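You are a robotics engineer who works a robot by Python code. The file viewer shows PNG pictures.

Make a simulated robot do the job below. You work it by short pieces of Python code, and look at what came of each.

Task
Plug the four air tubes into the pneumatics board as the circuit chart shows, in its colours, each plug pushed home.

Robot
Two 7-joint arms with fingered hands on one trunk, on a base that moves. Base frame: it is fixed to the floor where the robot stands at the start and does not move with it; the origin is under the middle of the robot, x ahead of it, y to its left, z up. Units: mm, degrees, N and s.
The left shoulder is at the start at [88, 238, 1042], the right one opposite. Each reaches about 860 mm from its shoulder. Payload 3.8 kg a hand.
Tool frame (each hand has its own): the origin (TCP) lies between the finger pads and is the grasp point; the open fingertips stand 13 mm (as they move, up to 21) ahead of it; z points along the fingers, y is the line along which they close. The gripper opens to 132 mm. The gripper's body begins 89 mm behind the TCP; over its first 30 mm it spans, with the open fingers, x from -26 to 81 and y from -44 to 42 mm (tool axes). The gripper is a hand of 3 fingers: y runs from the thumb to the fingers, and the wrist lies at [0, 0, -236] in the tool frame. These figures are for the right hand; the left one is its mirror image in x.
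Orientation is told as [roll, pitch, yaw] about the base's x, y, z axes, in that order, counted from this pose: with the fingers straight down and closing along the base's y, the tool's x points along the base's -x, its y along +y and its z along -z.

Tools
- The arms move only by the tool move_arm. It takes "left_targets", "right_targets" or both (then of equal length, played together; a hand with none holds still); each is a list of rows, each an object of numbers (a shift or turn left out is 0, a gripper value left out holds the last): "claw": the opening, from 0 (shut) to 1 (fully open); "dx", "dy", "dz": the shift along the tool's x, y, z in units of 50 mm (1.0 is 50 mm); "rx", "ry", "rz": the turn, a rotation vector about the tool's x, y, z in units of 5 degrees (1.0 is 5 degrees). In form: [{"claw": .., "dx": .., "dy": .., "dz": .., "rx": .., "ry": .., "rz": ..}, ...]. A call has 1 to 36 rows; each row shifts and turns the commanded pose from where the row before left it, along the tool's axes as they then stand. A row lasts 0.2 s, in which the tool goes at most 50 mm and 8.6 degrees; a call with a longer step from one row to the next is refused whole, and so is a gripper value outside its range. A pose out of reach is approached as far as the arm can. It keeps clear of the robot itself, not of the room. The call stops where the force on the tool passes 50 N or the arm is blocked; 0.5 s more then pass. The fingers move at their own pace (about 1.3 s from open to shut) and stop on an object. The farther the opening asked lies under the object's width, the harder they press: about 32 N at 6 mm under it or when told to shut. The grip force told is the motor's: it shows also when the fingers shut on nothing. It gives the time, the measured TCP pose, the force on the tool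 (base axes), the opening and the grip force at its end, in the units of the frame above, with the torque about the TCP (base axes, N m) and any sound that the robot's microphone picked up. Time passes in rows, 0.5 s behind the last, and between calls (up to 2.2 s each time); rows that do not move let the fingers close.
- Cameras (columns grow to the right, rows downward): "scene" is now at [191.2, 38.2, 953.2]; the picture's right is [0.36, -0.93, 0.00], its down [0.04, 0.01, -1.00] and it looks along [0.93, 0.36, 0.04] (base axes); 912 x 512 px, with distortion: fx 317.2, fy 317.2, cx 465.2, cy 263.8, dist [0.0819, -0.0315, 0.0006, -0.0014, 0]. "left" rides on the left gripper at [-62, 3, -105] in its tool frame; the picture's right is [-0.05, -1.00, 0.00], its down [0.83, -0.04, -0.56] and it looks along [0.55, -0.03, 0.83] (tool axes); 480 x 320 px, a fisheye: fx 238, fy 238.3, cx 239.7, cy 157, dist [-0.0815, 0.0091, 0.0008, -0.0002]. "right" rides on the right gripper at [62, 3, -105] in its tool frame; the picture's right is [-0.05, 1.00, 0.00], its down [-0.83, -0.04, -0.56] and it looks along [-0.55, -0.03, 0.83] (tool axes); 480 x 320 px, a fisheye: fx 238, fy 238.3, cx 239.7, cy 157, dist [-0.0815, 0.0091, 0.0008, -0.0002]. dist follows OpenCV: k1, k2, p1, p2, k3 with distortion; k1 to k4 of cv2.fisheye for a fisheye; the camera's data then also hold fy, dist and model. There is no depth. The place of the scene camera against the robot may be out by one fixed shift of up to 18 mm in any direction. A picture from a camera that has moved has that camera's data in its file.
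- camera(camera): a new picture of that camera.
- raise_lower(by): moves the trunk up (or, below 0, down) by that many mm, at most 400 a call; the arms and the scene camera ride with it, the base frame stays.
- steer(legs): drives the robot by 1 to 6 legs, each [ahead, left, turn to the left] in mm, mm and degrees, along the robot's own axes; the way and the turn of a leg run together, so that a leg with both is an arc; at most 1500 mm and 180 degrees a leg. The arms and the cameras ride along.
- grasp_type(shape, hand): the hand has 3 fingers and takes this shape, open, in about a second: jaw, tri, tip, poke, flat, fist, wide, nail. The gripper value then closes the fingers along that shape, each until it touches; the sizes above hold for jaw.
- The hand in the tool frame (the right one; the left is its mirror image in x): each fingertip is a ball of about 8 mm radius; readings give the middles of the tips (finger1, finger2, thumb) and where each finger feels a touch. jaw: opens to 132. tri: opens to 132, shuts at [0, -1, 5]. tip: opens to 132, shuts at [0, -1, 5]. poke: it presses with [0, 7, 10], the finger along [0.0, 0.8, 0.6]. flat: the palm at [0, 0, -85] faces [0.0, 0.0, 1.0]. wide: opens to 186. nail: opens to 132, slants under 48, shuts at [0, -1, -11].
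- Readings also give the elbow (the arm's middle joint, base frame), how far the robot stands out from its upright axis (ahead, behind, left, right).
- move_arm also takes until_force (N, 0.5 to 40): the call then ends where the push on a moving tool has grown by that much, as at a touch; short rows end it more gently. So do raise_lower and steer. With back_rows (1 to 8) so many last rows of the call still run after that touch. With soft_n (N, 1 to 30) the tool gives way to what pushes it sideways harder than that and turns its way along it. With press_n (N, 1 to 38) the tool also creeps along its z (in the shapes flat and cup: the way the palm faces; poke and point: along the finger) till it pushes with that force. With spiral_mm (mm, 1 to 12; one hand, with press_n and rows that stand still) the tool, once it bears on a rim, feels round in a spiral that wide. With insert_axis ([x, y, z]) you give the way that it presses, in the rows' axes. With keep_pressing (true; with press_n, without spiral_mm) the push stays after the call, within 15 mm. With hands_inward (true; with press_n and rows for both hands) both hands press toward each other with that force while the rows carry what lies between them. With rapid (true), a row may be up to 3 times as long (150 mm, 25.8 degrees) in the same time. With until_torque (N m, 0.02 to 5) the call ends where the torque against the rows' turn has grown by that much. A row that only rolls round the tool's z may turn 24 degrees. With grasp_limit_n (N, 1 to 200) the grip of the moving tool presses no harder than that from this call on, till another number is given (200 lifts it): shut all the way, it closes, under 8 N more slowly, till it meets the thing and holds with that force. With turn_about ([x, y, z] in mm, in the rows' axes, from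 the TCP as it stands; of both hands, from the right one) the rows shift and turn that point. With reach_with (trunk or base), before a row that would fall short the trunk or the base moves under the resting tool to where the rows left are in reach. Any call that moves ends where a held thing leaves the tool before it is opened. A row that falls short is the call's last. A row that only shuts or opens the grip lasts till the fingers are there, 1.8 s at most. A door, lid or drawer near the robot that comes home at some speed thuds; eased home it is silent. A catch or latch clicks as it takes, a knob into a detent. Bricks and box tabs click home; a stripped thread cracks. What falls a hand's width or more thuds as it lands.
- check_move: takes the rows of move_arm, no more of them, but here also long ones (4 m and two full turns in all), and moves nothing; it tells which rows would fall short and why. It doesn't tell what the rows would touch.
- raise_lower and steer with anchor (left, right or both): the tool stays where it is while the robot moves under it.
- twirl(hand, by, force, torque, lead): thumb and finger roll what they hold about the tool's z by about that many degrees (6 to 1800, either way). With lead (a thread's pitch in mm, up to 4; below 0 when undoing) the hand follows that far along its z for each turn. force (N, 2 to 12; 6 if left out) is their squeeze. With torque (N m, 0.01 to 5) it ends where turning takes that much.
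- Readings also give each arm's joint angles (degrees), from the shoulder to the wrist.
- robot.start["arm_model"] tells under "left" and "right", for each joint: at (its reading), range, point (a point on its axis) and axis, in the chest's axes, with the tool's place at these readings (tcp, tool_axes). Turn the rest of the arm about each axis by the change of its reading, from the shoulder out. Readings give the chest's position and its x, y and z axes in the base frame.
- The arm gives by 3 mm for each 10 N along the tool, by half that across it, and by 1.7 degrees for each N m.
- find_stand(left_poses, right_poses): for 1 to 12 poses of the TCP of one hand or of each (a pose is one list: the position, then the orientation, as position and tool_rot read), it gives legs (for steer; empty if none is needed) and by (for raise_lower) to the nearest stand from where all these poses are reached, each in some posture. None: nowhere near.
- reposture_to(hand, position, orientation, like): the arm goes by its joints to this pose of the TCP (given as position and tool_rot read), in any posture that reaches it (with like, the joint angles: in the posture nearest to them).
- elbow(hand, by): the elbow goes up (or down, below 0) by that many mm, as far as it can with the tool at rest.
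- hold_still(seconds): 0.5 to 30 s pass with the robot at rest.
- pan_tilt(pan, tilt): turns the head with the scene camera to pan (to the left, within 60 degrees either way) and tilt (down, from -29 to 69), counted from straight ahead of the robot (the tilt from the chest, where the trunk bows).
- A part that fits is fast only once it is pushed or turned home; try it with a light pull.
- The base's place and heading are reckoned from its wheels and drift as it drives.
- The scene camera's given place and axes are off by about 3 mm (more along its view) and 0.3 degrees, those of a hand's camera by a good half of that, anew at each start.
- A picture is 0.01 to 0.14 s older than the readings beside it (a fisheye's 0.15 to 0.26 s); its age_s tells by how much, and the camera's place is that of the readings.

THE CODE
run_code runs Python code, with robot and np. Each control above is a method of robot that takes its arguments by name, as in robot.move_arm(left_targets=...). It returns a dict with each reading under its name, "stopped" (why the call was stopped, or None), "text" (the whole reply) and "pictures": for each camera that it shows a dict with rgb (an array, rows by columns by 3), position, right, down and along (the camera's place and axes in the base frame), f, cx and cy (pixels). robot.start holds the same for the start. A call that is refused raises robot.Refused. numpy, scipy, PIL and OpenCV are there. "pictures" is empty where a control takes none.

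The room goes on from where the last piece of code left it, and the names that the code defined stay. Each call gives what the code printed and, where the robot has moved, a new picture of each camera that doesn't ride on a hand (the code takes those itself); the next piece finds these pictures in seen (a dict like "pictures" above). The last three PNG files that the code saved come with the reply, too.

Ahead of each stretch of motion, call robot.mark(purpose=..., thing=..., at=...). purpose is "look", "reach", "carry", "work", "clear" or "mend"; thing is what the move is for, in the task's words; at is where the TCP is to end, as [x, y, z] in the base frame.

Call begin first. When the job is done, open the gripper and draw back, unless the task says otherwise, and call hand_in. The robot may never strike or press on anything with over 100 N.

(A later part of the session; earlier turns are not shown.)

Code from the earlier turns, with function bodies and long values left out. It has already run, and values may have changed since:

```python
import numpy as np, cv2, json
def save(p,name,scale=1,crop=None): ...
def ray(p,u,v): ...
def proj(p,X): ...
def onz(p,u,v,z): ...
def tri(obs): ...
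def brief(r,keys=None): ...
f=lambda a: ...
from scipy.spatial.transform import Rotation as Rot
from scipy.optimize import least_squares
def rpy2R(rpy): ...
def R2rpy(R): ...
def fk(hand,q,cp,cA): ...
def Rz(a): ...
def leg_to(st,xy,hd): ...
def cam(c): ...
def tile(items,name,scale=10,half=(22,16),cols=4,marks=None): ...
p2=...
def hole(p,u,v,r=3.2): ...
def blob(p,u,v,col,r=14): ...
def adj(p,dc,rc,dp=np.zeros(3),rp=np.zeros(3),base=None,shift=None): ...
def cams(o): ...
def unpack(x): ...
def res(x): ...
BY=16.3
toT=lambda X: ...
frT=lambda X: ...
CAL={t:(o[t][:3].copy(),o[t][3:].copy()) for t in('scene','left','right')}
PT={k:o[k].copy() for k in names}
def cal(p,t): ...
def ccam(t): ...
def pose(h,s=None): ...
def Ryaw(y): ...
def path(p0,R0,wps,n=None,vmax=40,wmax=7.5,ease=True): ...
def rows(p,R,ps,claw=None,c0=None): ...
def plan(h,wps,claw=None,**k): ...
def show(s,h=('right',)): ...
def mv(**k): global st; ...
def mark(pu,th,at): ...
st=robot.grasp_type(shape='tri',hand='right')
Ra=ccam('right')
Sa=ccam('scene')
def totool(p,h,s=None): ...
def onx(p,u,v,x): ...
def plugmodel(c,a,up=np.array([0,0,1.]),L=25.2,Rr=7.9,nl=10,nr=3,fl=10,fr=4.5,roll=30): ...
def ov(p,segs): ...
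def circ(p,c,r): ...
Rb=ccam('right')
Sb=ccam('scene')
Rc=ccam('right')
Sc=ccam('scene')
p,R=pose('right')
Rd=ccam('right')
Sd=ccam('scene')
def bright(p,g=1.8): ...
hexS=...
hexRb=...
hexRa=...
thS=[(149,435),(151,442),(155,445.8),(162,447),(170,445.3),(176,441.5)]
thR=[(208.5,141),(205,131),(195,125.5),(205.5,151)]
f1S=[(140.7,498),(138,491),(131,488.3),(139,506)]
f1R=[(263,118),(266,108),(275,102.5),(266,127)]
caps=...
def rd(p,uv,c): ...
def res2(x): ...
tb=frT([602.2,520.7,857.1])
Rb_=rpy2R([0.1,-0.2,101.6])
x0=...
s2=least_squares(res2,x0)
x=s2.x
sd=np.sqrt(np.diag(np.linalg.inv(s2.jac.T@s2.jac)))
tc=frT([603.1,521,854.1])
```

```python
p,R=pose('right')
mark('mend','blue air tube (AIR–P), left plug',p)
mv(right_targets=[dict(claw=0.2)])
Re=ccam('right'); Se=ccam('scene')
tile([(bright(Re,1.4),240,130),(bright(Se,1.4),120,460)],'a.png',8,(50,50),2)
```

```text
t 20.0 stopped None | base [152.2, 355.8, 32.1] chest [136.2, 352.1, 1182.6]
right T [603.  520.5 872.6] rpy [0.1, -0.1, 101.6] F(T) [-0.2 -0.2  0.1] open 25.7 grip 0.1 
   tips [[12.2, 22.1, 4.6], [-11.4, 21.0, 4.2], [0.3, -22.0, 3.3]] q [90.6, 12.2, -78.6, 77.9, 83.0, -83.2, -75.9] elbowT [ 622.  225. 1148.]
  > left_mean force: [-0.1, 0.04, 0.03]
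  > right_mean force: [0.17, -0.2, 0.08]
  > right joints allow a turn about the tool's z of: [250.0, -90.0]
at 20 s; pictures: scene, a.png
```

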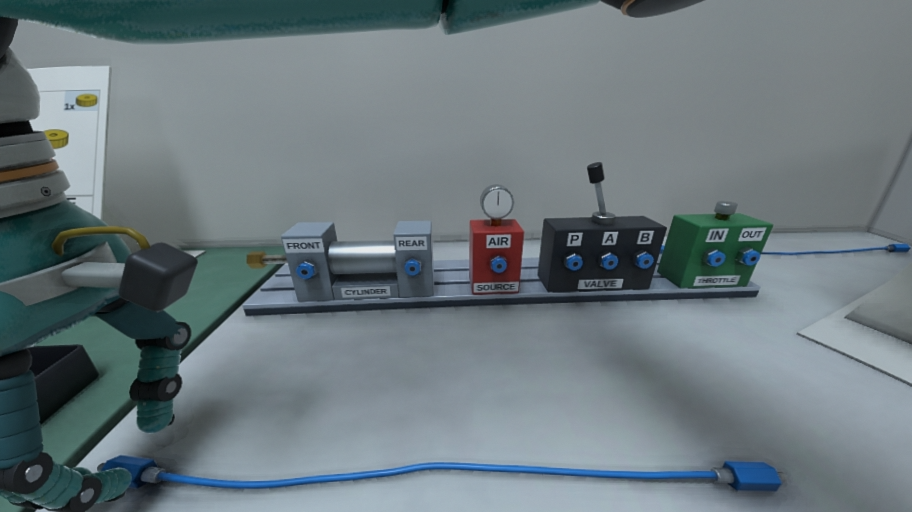

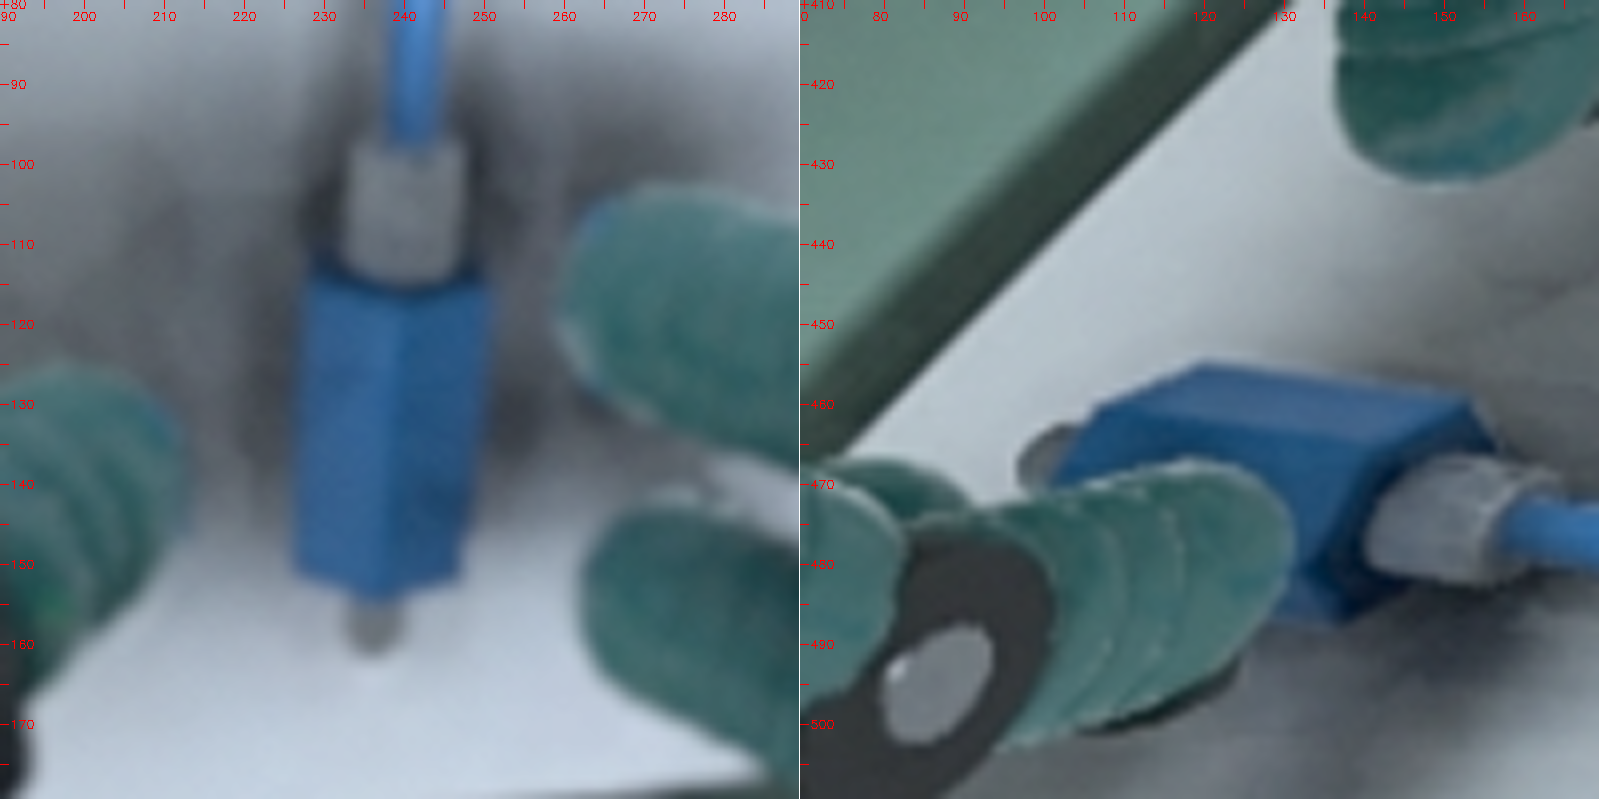

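```python
ZP=849.0; LP=25.0; RP=7.8
dcR,rcR=CAL['right']; CAL['right']=(dcR+np.array([1.5,0,0]),rcR)
def fitplug(p,pts,z=ZP,yaw0=None):
    # pts: image corners FL,FT,FR,RL,RT,RR (front=nozzle end, at picture bottom; L/R as in picture)
    F=onz(p,*pts[1],z+RP); B=onz(p,*pts[4],z+RP); c=(F+B)/2; y0=np.degrees(np.arctan2(*(F-B)[1::-1]))
    keys=[(1,150),(1,90),(1,30),(-1,150),(-1,90),(-1,30)]
    def rs(x):
        a=Rz(x[2])@[1,0,0]; n=np.cross([0,0,1],a); r=[]
        for (s,an),uv in zip(keys,pts):
            if uv is None: continue
            X=np.array([x[0],x[1],z])+a*s*LP/2+RP*(n*np.cos(np.radians(an))+np.array([0,0,1])*np.sin(np.radians(an))); r+=list(proj(p,X)-uv)
        return r
    s=least_squares(rs,[c[0],c[1],y0]); print('fit rms',np.sqrt(np.mean(s.fun**2)).round(2))
    return np.r_[s.x[:2],z],s.x[2]
Re=ccam('right')
c,yw=fitplug(Re,[(226.3,151),(236.3,154.5),(247,151.7),(227.5,113.7),(239.3,117),(251,114.5)])
p,R=pose('right'); print(c,yw,R.T@(c-p))
Rg=Ryaw(yw); g=c-Rg@np.array([-1.5,-0.5,0]); g[2]=856.0
mark('mend','blue air tube (AIR–P), left plug',g)
rw=rows(p,R,path(p,R,[(g,Rg)],n=4))+[dict(),dict(claw=0.0),dict(),dict()]
mv(right_targets=rw,grasp_limit_n=10)
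Rf=ccam('right'); Sf=ccam('scene')
tile([(bright(Rf,1.4),240,135),(bright(Sf,1.4),120,460)],'a.png',8,(50,50),2)
```

```text
fit rms 0.29
[430.77 672.21 849.  ] 94.86789073437305 [-3.69  1.16 23.61]
t 22.7 stopped None | base [152.2, 355.8, 32.1] chest [136.1, 352.0, 1182.6]
right T [601.  522.8 857. ] rpy [-0.3, -0.2, 95.0] F(T) [ 0.4 -1.   1.1] open 8.2 grip 5.3 
   tips [[12.6, 12.1, 5.1], [-12.1, 12.6, 5.2], [0.0, -13.4, 3.7]] q [89.2, 10.9, -79.5, 76.8, 81.1, -82.2, -69.2] elbowT [ 617.  226. 1139.]
  > left_mean force: [0.1, 0.11, 0.15]
  > right_mean force: [-0.08, 0.17, 0.38]
  > right_touch: [[7.8, 7.6, 7.8], [-10.6, 7.3, 8.6], [-0.1, -7.1, 8.1]]
  > right joints allow a turn about the tool's z of: [260.0, -100.0]
at 23 s; pictures: scene, a.png
```

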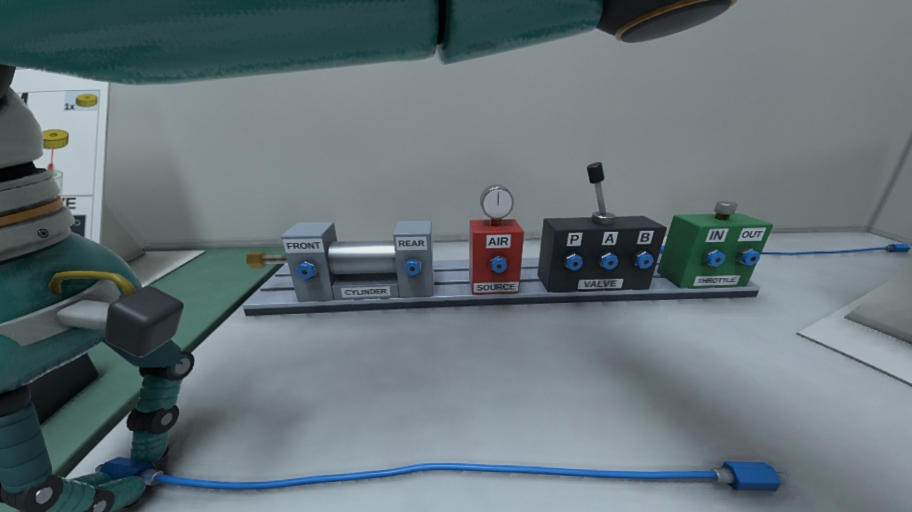

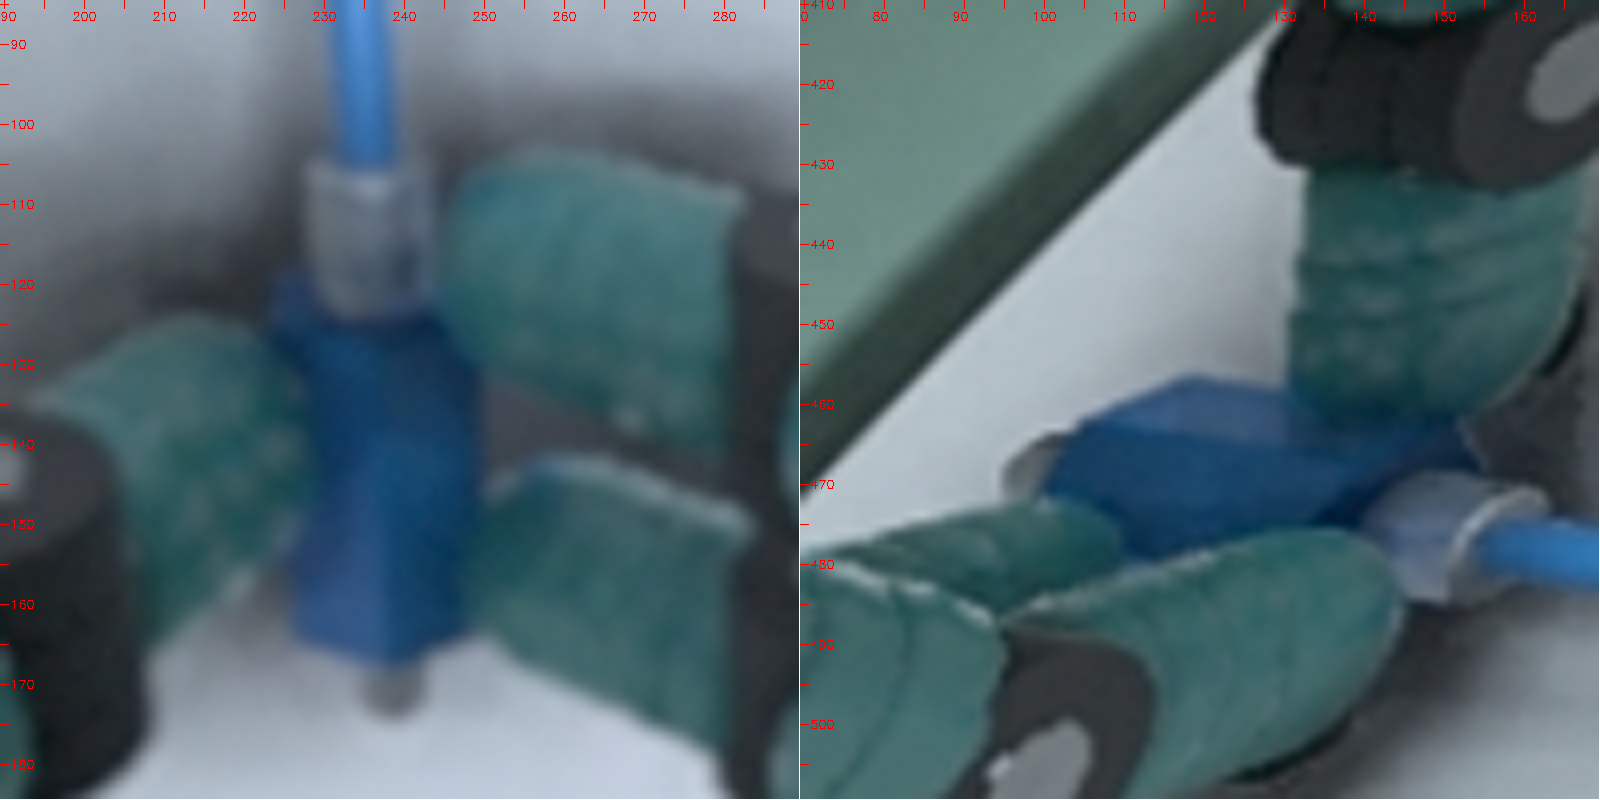

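```python
p,R=pose('right')
mark('mend','blue air tube (AIR–P), left plug',p+[0,0,25])
mv(right_targets=[dict(claw=0.2),dict(dz=-10/50),dict(dz=-15/50)])
st=robot.grasp_type(shape='nail',hand='right'); show(st)
mv(right_targets=[dict(claw=0.19)])
Rg_=ccam('right'); Sg=ccam('scene')
tile([(bright(Rg_,1.4),240,150),(bright(Sg,1.4),110,410)],'a.png',4,(110,100),2)
```

```text
t 24.6 stopped None | base [152.2, 355.8, 32.1] chest [136.2, 352.1, 1182.6]
right T [601.6 522.8 881.6] rpy [-0.3, -0.2, 94.9] F(T) [-0.   0.6  0. ] open 26.6 grip 0.0 
   tips [[11.7, 20.5, 5.9], [-11.9, 20.9, 4.4], [0.2, -23.3, 4.1]] q [91.1, 11.9, -77.6, 78.2, 82.7, -84.3, -68.8] elbowT [ 621.  225. 1150.]
  > right joints allow a turn about the tool's z of: [250.0, -100.0]
t 25.5 stopped None | base [152.2, 355.8, 32.1] chest [136.2, 352.1, 1182.6]
right T [600.7 523.1 881.4] rpy [-0.3, -0.2, 94.9] F(T) [ 0.3 -0.5  0.4] open 131.0 grip 0.1 
   tips [[11.5, 71.9, 5.4], [-12.6, 71.6, 6.0], [0.0, -73.1, 5.1]] q [91.1, 11.9, -77.6, 78.3, 82.7, -84.4, -68.6] elbowT [ 621.  225. 1150.]
t 28.2 stopped None | base [152.2, 355.8, 32.1] chest [136.2, 352.1, 1182.6]
right T [600.6 523.  881.3] rpy [-0.3, -0.2, 94.9] F(T) [ 0.8 -0.5 -0.2] open 24.7 grip 0.0 
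   tips [[12.0, 19.6, -11.5], [-12.4, 20.2, -10.6], [0.1, -21.8, -11.6]] q [91.1, 11.9, -77.6, 78.3, 82.7, -84.4, -68.6] elbowT [ 621.  225. 1150.]
  > left_mean force: [0.06, -0.05, -0.2]
  > right_mean force: [0.05, -0.06, -0.09]
  > right joints allow a turn about the tool's z of: [250.0, -100.0]
at 28 s; pictures: scene, a.png
```

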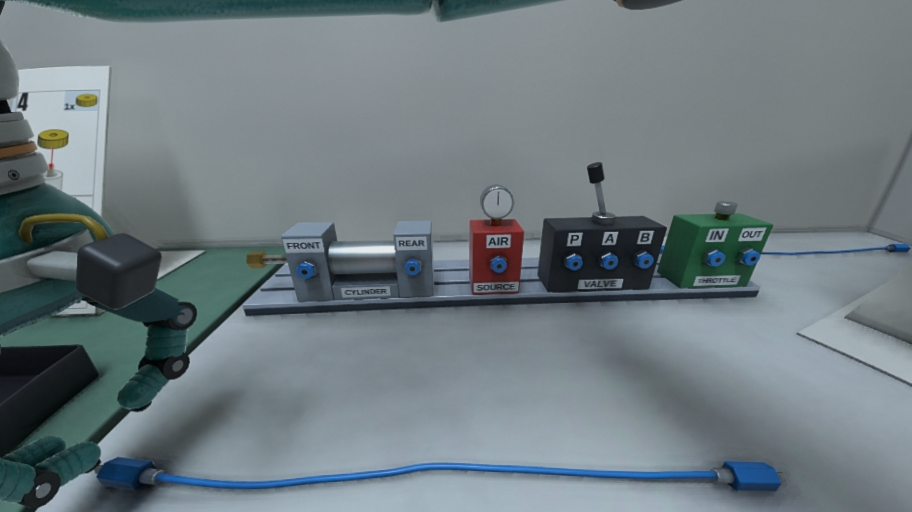

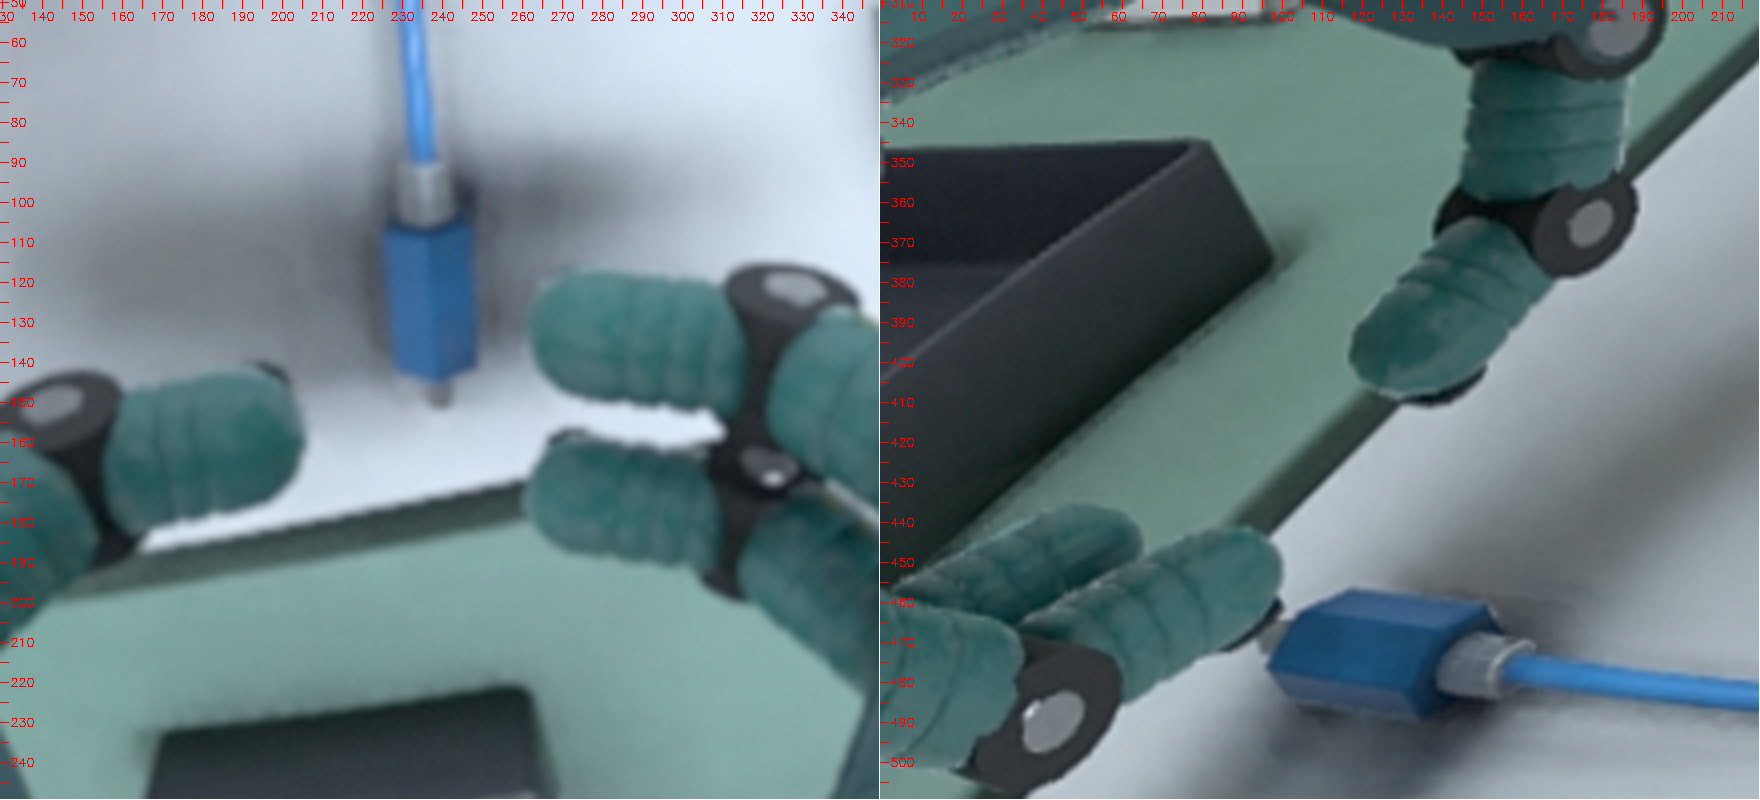

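```python
from scipy.ndimage import map_coordinates, gaussian_filter
def colmap(p,col):
    im=p['rgb'].astype(float)+8; R_,G_,B_=im[...,0],im[...,1],im[...,2]
    return (B_-(R_+G_)/2) if col=='b' else ((R_+G_)/2-B_)
def hexpts(c,a,up):
    a=a/np.linalg.norm(a); up=up-a*(up@a); up=up/np.linalg.norm(up); n=np.cross(up,a)
    return np.array([c+a*s*LP/2+RP*(n*np.cos(t)+up*np.sin(t)) for s in(1,-1) for t in np.radians(30+60*np.arange(6))])
def autofit(p,col,c0,yaw0,z=None,show_=None,rng=(5,2.5,1.5)):
    z=ZP if z is None else z; M=colmap(p,col); x=np.array([c0[0],c0[1],yaw0],float); up=np.array([0,0,1.])
    G=lambda x:proj(p,hexpts(np.r_[x[:2],z],Rz(x[2])@[1,0,0],up))
    for rg in rng:
        q=G(x); h=cv2.convexHull(q.astype(np.float32),returnPoints=False)[:,0]; cen=q.mean(0); obs=[]
        for i,j in zip(h,np.roll(h,-1)):
            if i>=6 and j>=6: continue
            e=q[j]-q[i]; Ln=np.linalg.norm(e); nn=np.array([e[1],-e[0]])/Ln; nn*=np.sign(nn@((q[i]+q[j])/2-cen))
            for t in np.linspace(0.2,0.8,max(2,int(Ln/2.5))):
                b=q[i]+t*e; s=np.arange(-rg-1,rg+1.01,0.1); v=map_coordinates(M,[b[1]+s*nn[1],b[0]+s*nn[0]],order=3)
                d=v[:-20]-v[20:]; k=d.argmax()
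                if d[k]>8: obs.append((i,j,t,nn,b+s[k+10]*nn))
        def rs(x):
            q=G(x); return [((q[i]+t*(q[j]-q[i]))-b)@nn for i,j,t,nn,b in obs]
        s=least_squares(rs,x,loss='soft_l1',f_scale=0.4); x=s.x
    c=np.r_[x[:2],z]; print('autofit n',len(obs),'rms %.2f'%np.sqrt(np.mean(s.fun**2)),'mean %.2f'%np.mean(s.fun),'T',toT(c),'yaw %.1f'%x[2])
    if show_: tile([(bright(p,1.4),*proj(p,c)),(bright(p,1.4),*proj(p,c),ov(p,plugmodel(c,Rz(x[2])@[1,0,0],L=LP,Rr=RP,nl=10,nr=2.6,fl=8,fr=4.3)))],show_,8,(40,45),2)
    return c,x[2]
c,yw=autofit(Rg_,'b',c,yw,show_='a.png')
p,R=pose('right'); print(R.T@(c-p))
Rt=totool(Rg_,'right'); print('DIP',onx(Rt,327.5,121,22),onx(Rt,142,150.5,10.5))
```

```text
autofit n 36 rms 0.15 mean -0.05 T [601.94 525.69 849.  ] yaw 95.6
[-2.73 -0.58 32.31]
DIP [ 22.    38.48 -20.8 ] [ 10.5  -43.5  -19.04]
at 28 s; pictures: a.png
```

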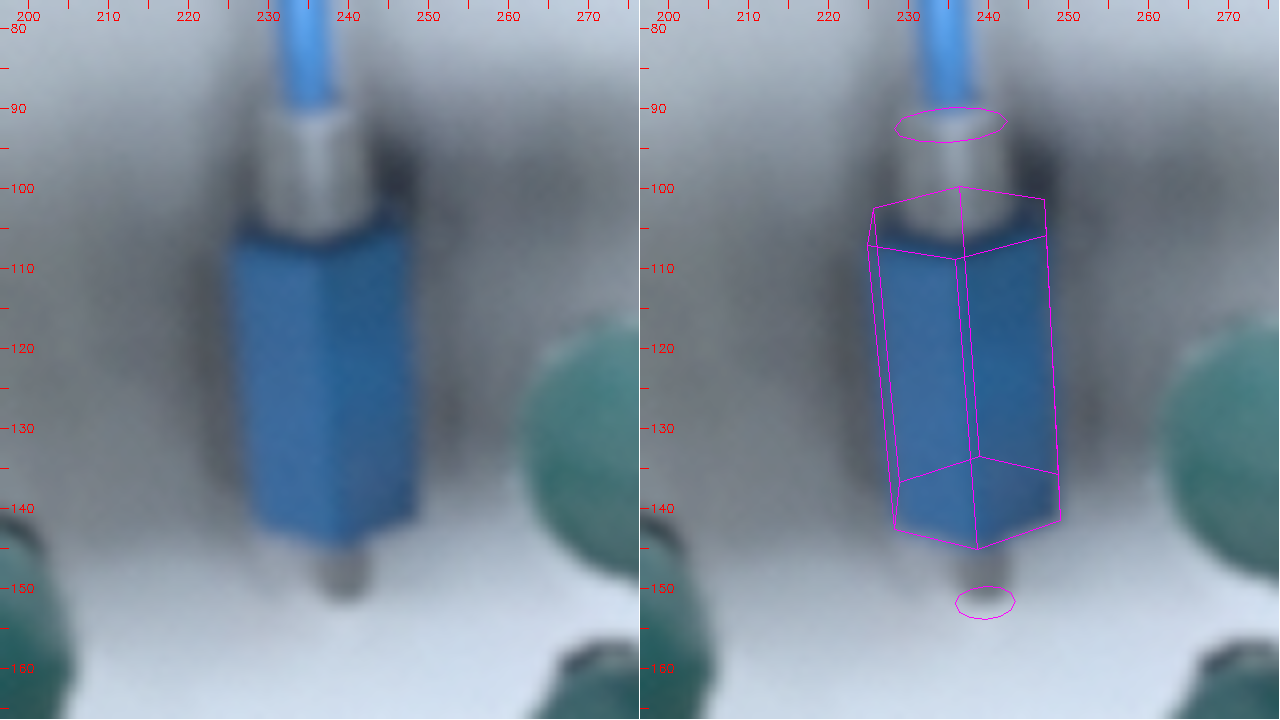

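```python
Rg=Ryaw(yw); g=c-Rg@np.array([-2.7,-0.8,0]); g[2]=844.0
mark('mend','blue air tube (AIR–P), left plug',np.r_[g[:2],839])
mv(right_targets=rows(p,R,path(p,R,[(g,Rg)],n=5)))
mv(right_targets=[dict()]*4,press_n=3)
mv(right_targets=[dict(claw=0.0),dict(),dict()],press_n=3,grasp_limit_n=5)
Rf=ccam('right'); Sf=ccam('scene')
tile([(bright(Rf,1.4),240,150),(bright(Sf,1.4),120,460)],'a.png',8,(50,50),2)
```

```text
t 29.6 stopped None | base [152.2, 355.8, 32.1] chest [136.2, 352.1, 1182.6]
right T [601.5 522.3 843.4] rpy [0.1, 0.0, 95.5] F(T) [ 0.7 -0.  -0.4] open 25.0 grip 0.0 
   tips [[12.0, 19.6, -11.5], [-11.7, 21.6, -10.7], [0.1, -21.8, -11.6]] q [87.7, 10.2, -79.6, 75.3, 80.3, -81.6, -70.9] elbowT [ 619.  228. 1127.]
  > right joints allow a turn about the tool's z of: [250.0, -100.0]
t 30.7 stopped None | base [152.2, 355.8, 32.1] chest [136.2, 352.1, 1182.6]
right T [601.7 522.7 839.1] rpy [0.1, 0.0, 95.5] F(T) [-0.3 -0.1  0.5] open 25.0 grip 0.0 
   tips [[12.0, 19.6, -11.5], [-11.7, 21.6, -10.7], [0.1, -21.8, -11.6]] q [87.3, 9.9, -79.9, 74.8, 80.0, -81.2, -71.0] elbowT [ 616.  230. 1124.]
  > left_mean force: [-0.09, -0.26, 0.05]
  > right_mean force: [-0.05, -0.03, 0.14]
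  > right joints allow a turn about the tool's z of: [250.0, -100.0]
t 32.9 stopped None | base [152.2, 355.8, 32.1] chest [136.1, 351.9, 1182.6]
right T [599.9 523.7 838.3] rpy [0.1, -0.1, 95.5] F(T) [ 0.6 -0.3  3.7] open 9.9 grip 5.2 
   tips [[11.7, 10.5, -11.8], [-12.0, 11.0, -10.1], [0.5, -14.1, -13.4]] q [87.2, 9.8, -79.9, 74.7, 79.9, -81.1, -71.1] elbowT [ 614.  228. 1125.]
  > left_mean force: [-0.24, -0.02, 0.14]
  > right_mean force: [0.39, -0.44, 3.79]
  > right_touch: [[7.9, 6.7, -9.4], [-11.3, 6.7, -8.4], [0.2, -8.2, -10.3]]
  > right joints allow a turn about the tool's z of: [250.0, -100.0]
at 33 s; pictures: scene, a.png
```

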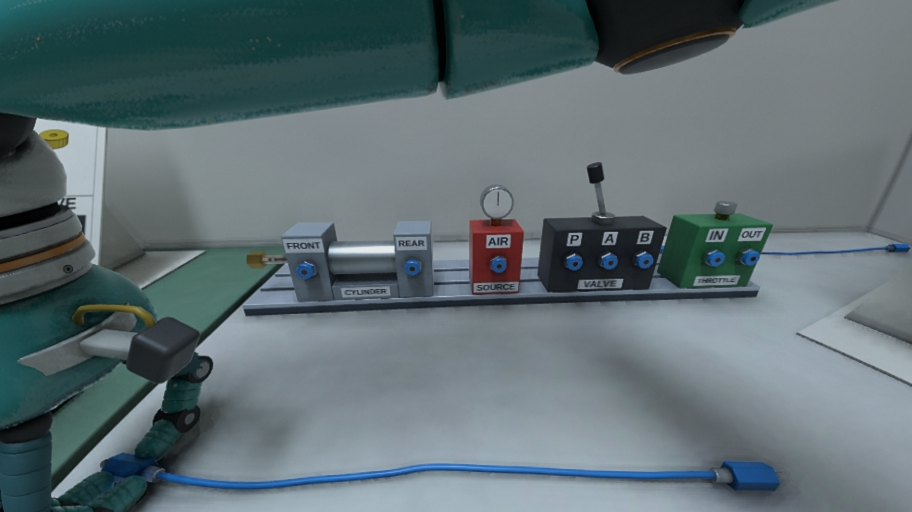

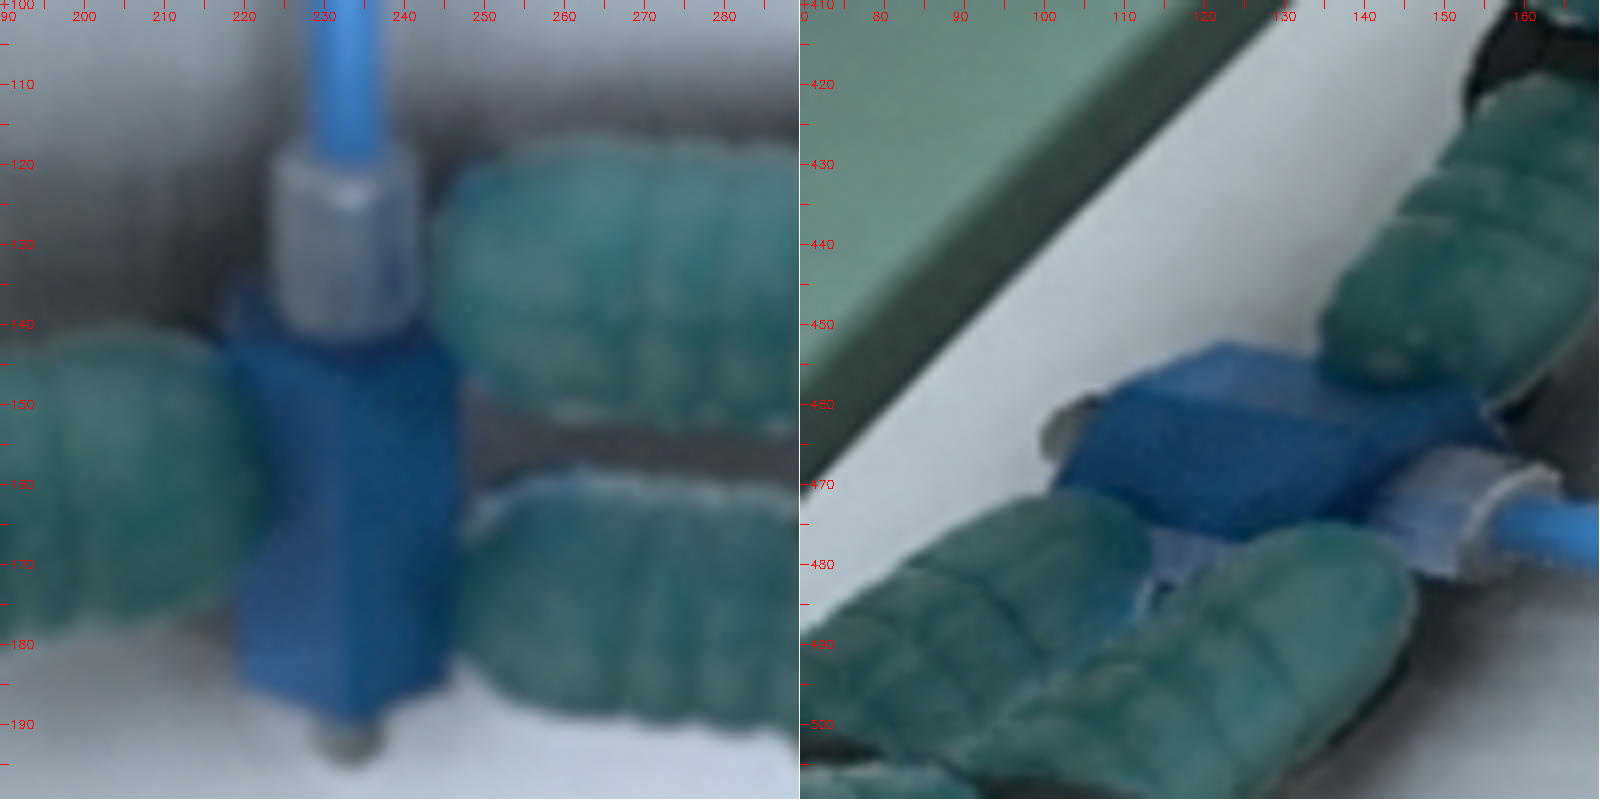

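```python
p,R=pose('right')
mark('carry','blue air tube (AIR–P), left plug',p+[0,0,20])
mv(right_targets=[dict(dz=-d/50) for d in (2,4,6,8)])
Rf=ccam('right'); Sf=ccam('scene')
tile([(bright(Rf,1.4),240,150),(bright(Sf,1.4),110,450)],'a.png',8,(50,50),2)
```

```text
t 34.1 stopped None | base [152.2, 355.8, 32.1] chest [136.1, 352.1, 1182.6]
right T [602.2 523.5 858.9] rpy [0.1, -0.1, 95.5] F(T) [0.5 0.6 0.7] open 9.0 grip 4.9 
   tips [[11.7, 10.5, -11.8], [-12.0, 11.0, -10.1], [0.1, -14.2, -13.1]] q [88.7, 10.8, -78.4, 76.2, 81.0, -83.0, -70.5] elbowT [ 619.  228. 1136.]
  > right_touch: [[6.7, 5.6, -7.0], [-10.9, 5.2, -7.9], [-2.4, -9.4, -8.2]]
  > right joints allow a turn about the tool's z of: [260.0, -100.0]
at 34 s; pictures: scene, a.png
```

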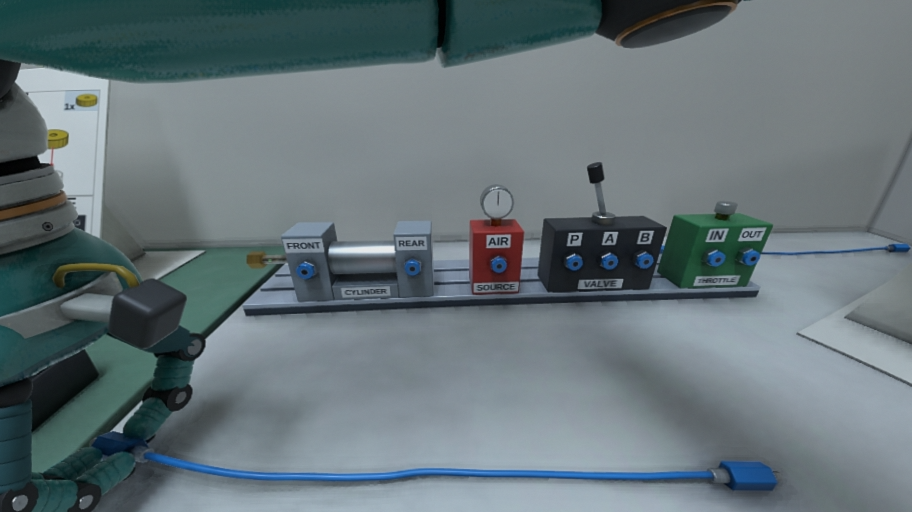

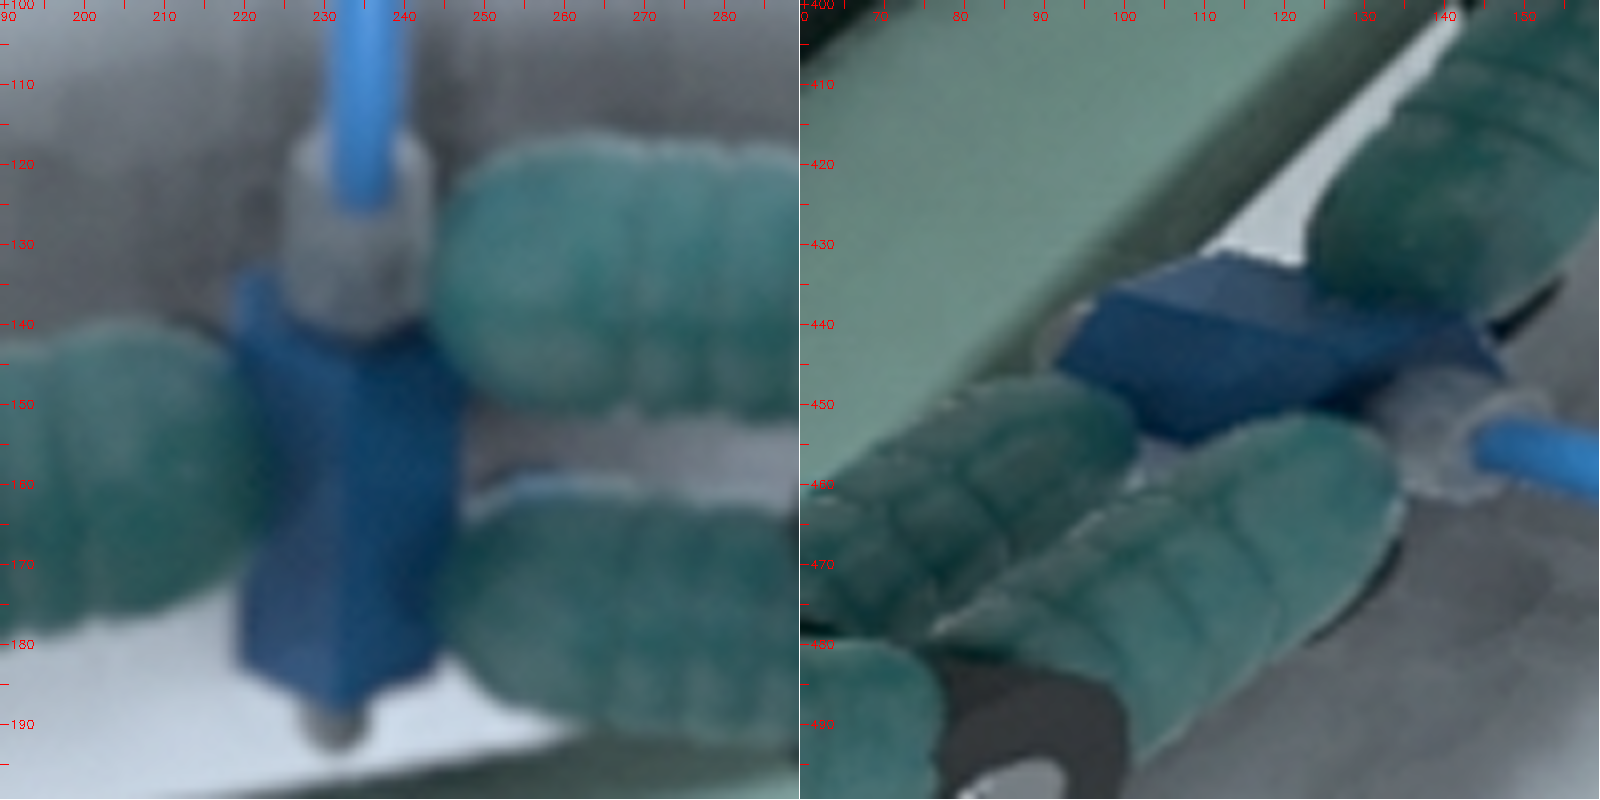

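```python
DS=np.array([-3.34,-0.8,1.01])
def edgeobs(p,M,q,rg,thr=8,skip=None):
    h=cv2.convexHull(q.astype(np.float32),returnPoints=False)[:,0]; cen=q.mean(0); obs=[]
    for i,j in zip(h,np.roll(h,-1)):
        e=q[j]-q[i]; Ln=np.linalg.norm(e); nn=np.array([e[1],-e[0]])/Ln; nn*=np.sign(nn@((q[i]+q[j])/2-cen))
        for t in np.linspace(0.2,0.8,max(2,int(Ln/2.5))):
            b=q[i]+t*e; s=np.arange(-rg-1,rg+1.01,0.1); v=map_coordinates(M,[b[1]+s*nn[1],b[0]+s*nn[0]],order=3)
            d=v[:-20]-v[20:]; k=d.argmax()
            if d[k]>thr: obs.append((i,j,t,nn,b+s[k+10]*nn))
    return obs
tile([(bright(Rf,1.9),233,155),(bright(Sf,1.9),120,447)],'a.png',11,(38,42),2)
```

```text
at 34 s; pictures: a.png
```

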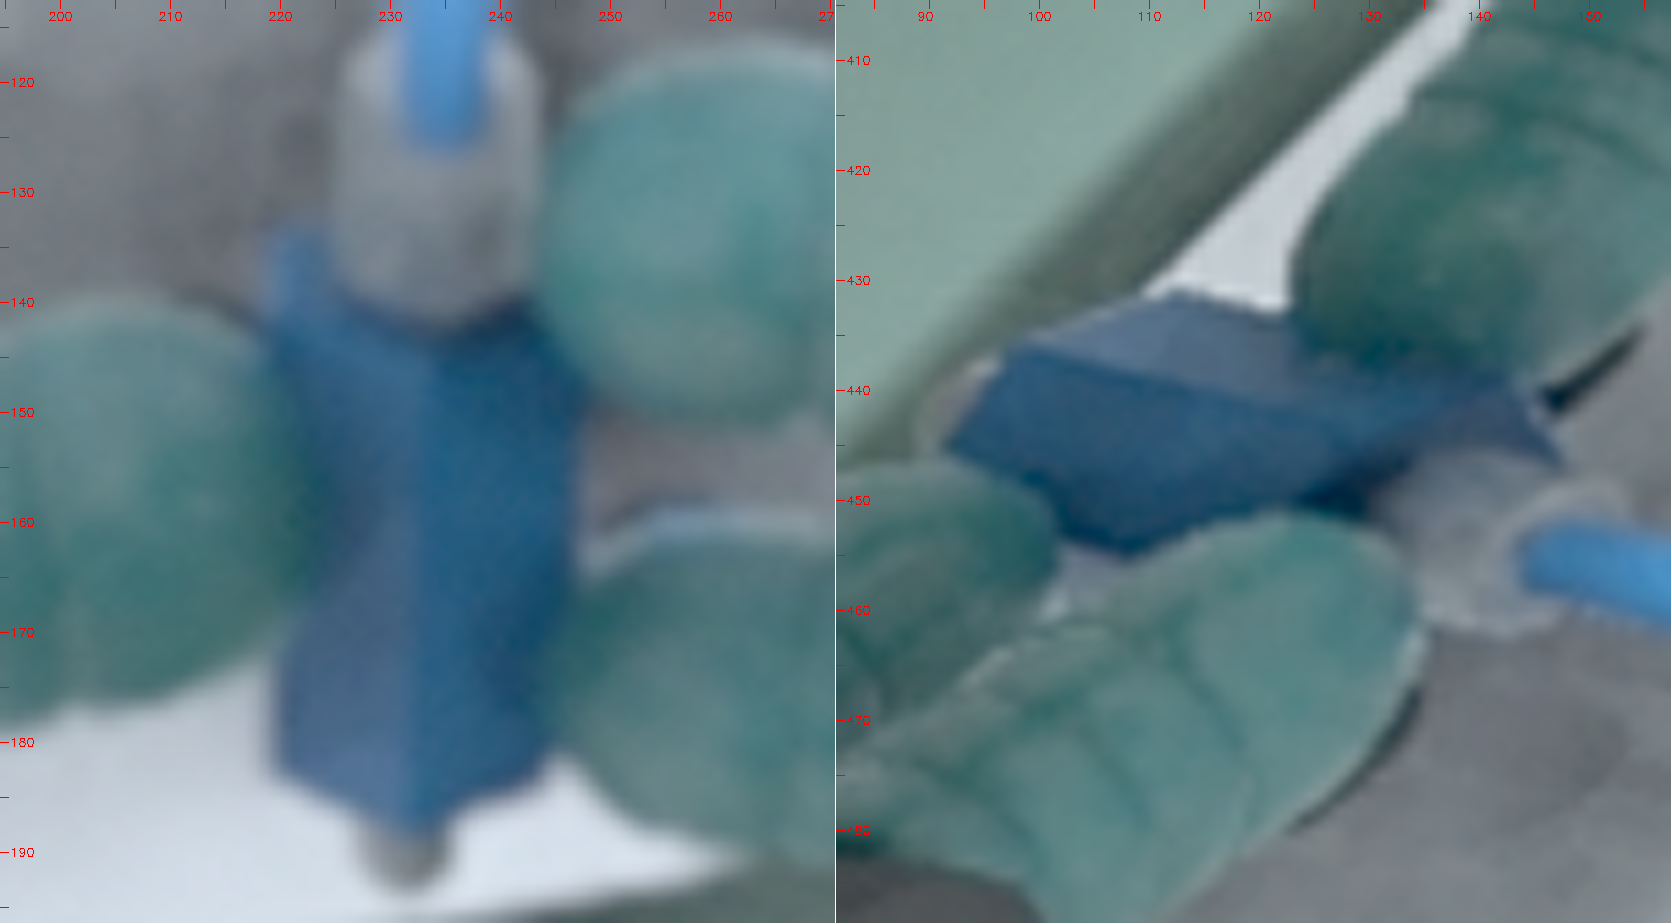

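```python
def fit6(views,h,x0=(-4,-2,-8,0,0,0),free_scene=2.0):
    # pose in tool frame; axis (nozzle) = -x for right hand; angle 0 = +y side, 90 = up (-z)
    t,R=pose(h); sg=-1 if h=='right' else 1
    def geo(x):
        Q=Rot.from_euler('zyx',x[3:6],degrees=True).as_matrix(); return x[:3],Q@[sg,0,0],Q@[0,0,-1],Q@[0,1,0]
    def rs(x):
        c,a,up,n=geo(x); r=[]
        for p,pts,sc in views:
            q=totool(p,h)
            if sc: q['position']=q['position']+x[6:9]
            for (s,an),uv in pts.items():
                X=c+a*s*LP/2+RP*(n*np.cos(np.radians(an))+up*np.sin(np.radians(an))); r+=list((proj(q,X)-uv)/0.5)
        return np.r_[r,x[6:9]/free_scene]
    s=least_squares(rs,np.r_[x0,0,0,0]); sd=np.sqrt(np.diag(np.linalg.inv(s.jac.T@s.jac)))
    print('cost',s.cost.round(1),'x',s.x,'sd',sd,'axis',geo(s.x)[1]); return geo(s.x)
Sf2=adj(Sf,np.zeros(3),np.zeros(3),DS)
gg=fit6([(Rf,{(1,150):(219,182.8),(1,90):(231.7,188.3),(1,30):(244.5,183),(-1,90):(234,146),(-1,210):(219,133.5),(-1,150):(218.5,141)},False),
      (Sf2,{(1,150):(112.5,431),(1,90):(96.7,436),(1,30):(91.5,445.3),(-1,90):(130,444.3),(-1,150):(143,439)},True)],'right')
```

```text
cost 47.3 x [-6.1  -2.73 -2.59  6.07 -2.33  3.32  2.08  3.55 -0.62] sd [0.69 0.16 0.97 0.36 0.75 1.06 1.32 0.73 1.12] axis [-0.99 -0.1  -0.05]
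at 34 s; pictures: none, as the robot has not moved
```

```python
p,R=pose('right')
tg=frT([740,253,895]); Rg=Ryaw(BY+5)
mark('carry','blue air tube (AIR–P), plug to AIR',tg)
mv(right_targets=plan('right',[(frT([625,470,893]),None),(frT([690,300,897]),None),(tg,Rg)],vmax=30,wmax=7))
Rh=ccam('right'); Sh=ccam('scene'); save(Rh,'r.png',3)
u=proj(Sh,frT([765,253,900]))
tile([(bright(Rh,1.5),235,180),(bright(Sh,1.5),*u)],'a.png',8,(50,55),2)
```

```text
t 37.2 stopped None | base [152.2, 355.8, 32.1] chest [136.0, 352.0, 1182.7]
right T [739.9 253.8 893.6] rpy [-0.1, 0.2, 21.2] F(T) [0.1 0.3 0.2] open 8.1 grip 4.8 
   tips [[11.6, 11.3, -11.4], [-12.0, 11.0, -10.1], [-0.1, -13.5, -12.0]] q [77.3, 55.8, -70.9, 99.7, 84.6, -84.0, -19.5] elbowT [ 638.  -28. 1164.]
  > right_touch: [[6.9, 5.7, -5.9], [-10.9, 5.2, -8.0], [-1.9, -8.0, -6.7]]
  > right joints allow a turn about the tool's z of: [190.0, -150.0]
at 37 s; pictures: scene, r.png, a.png
```

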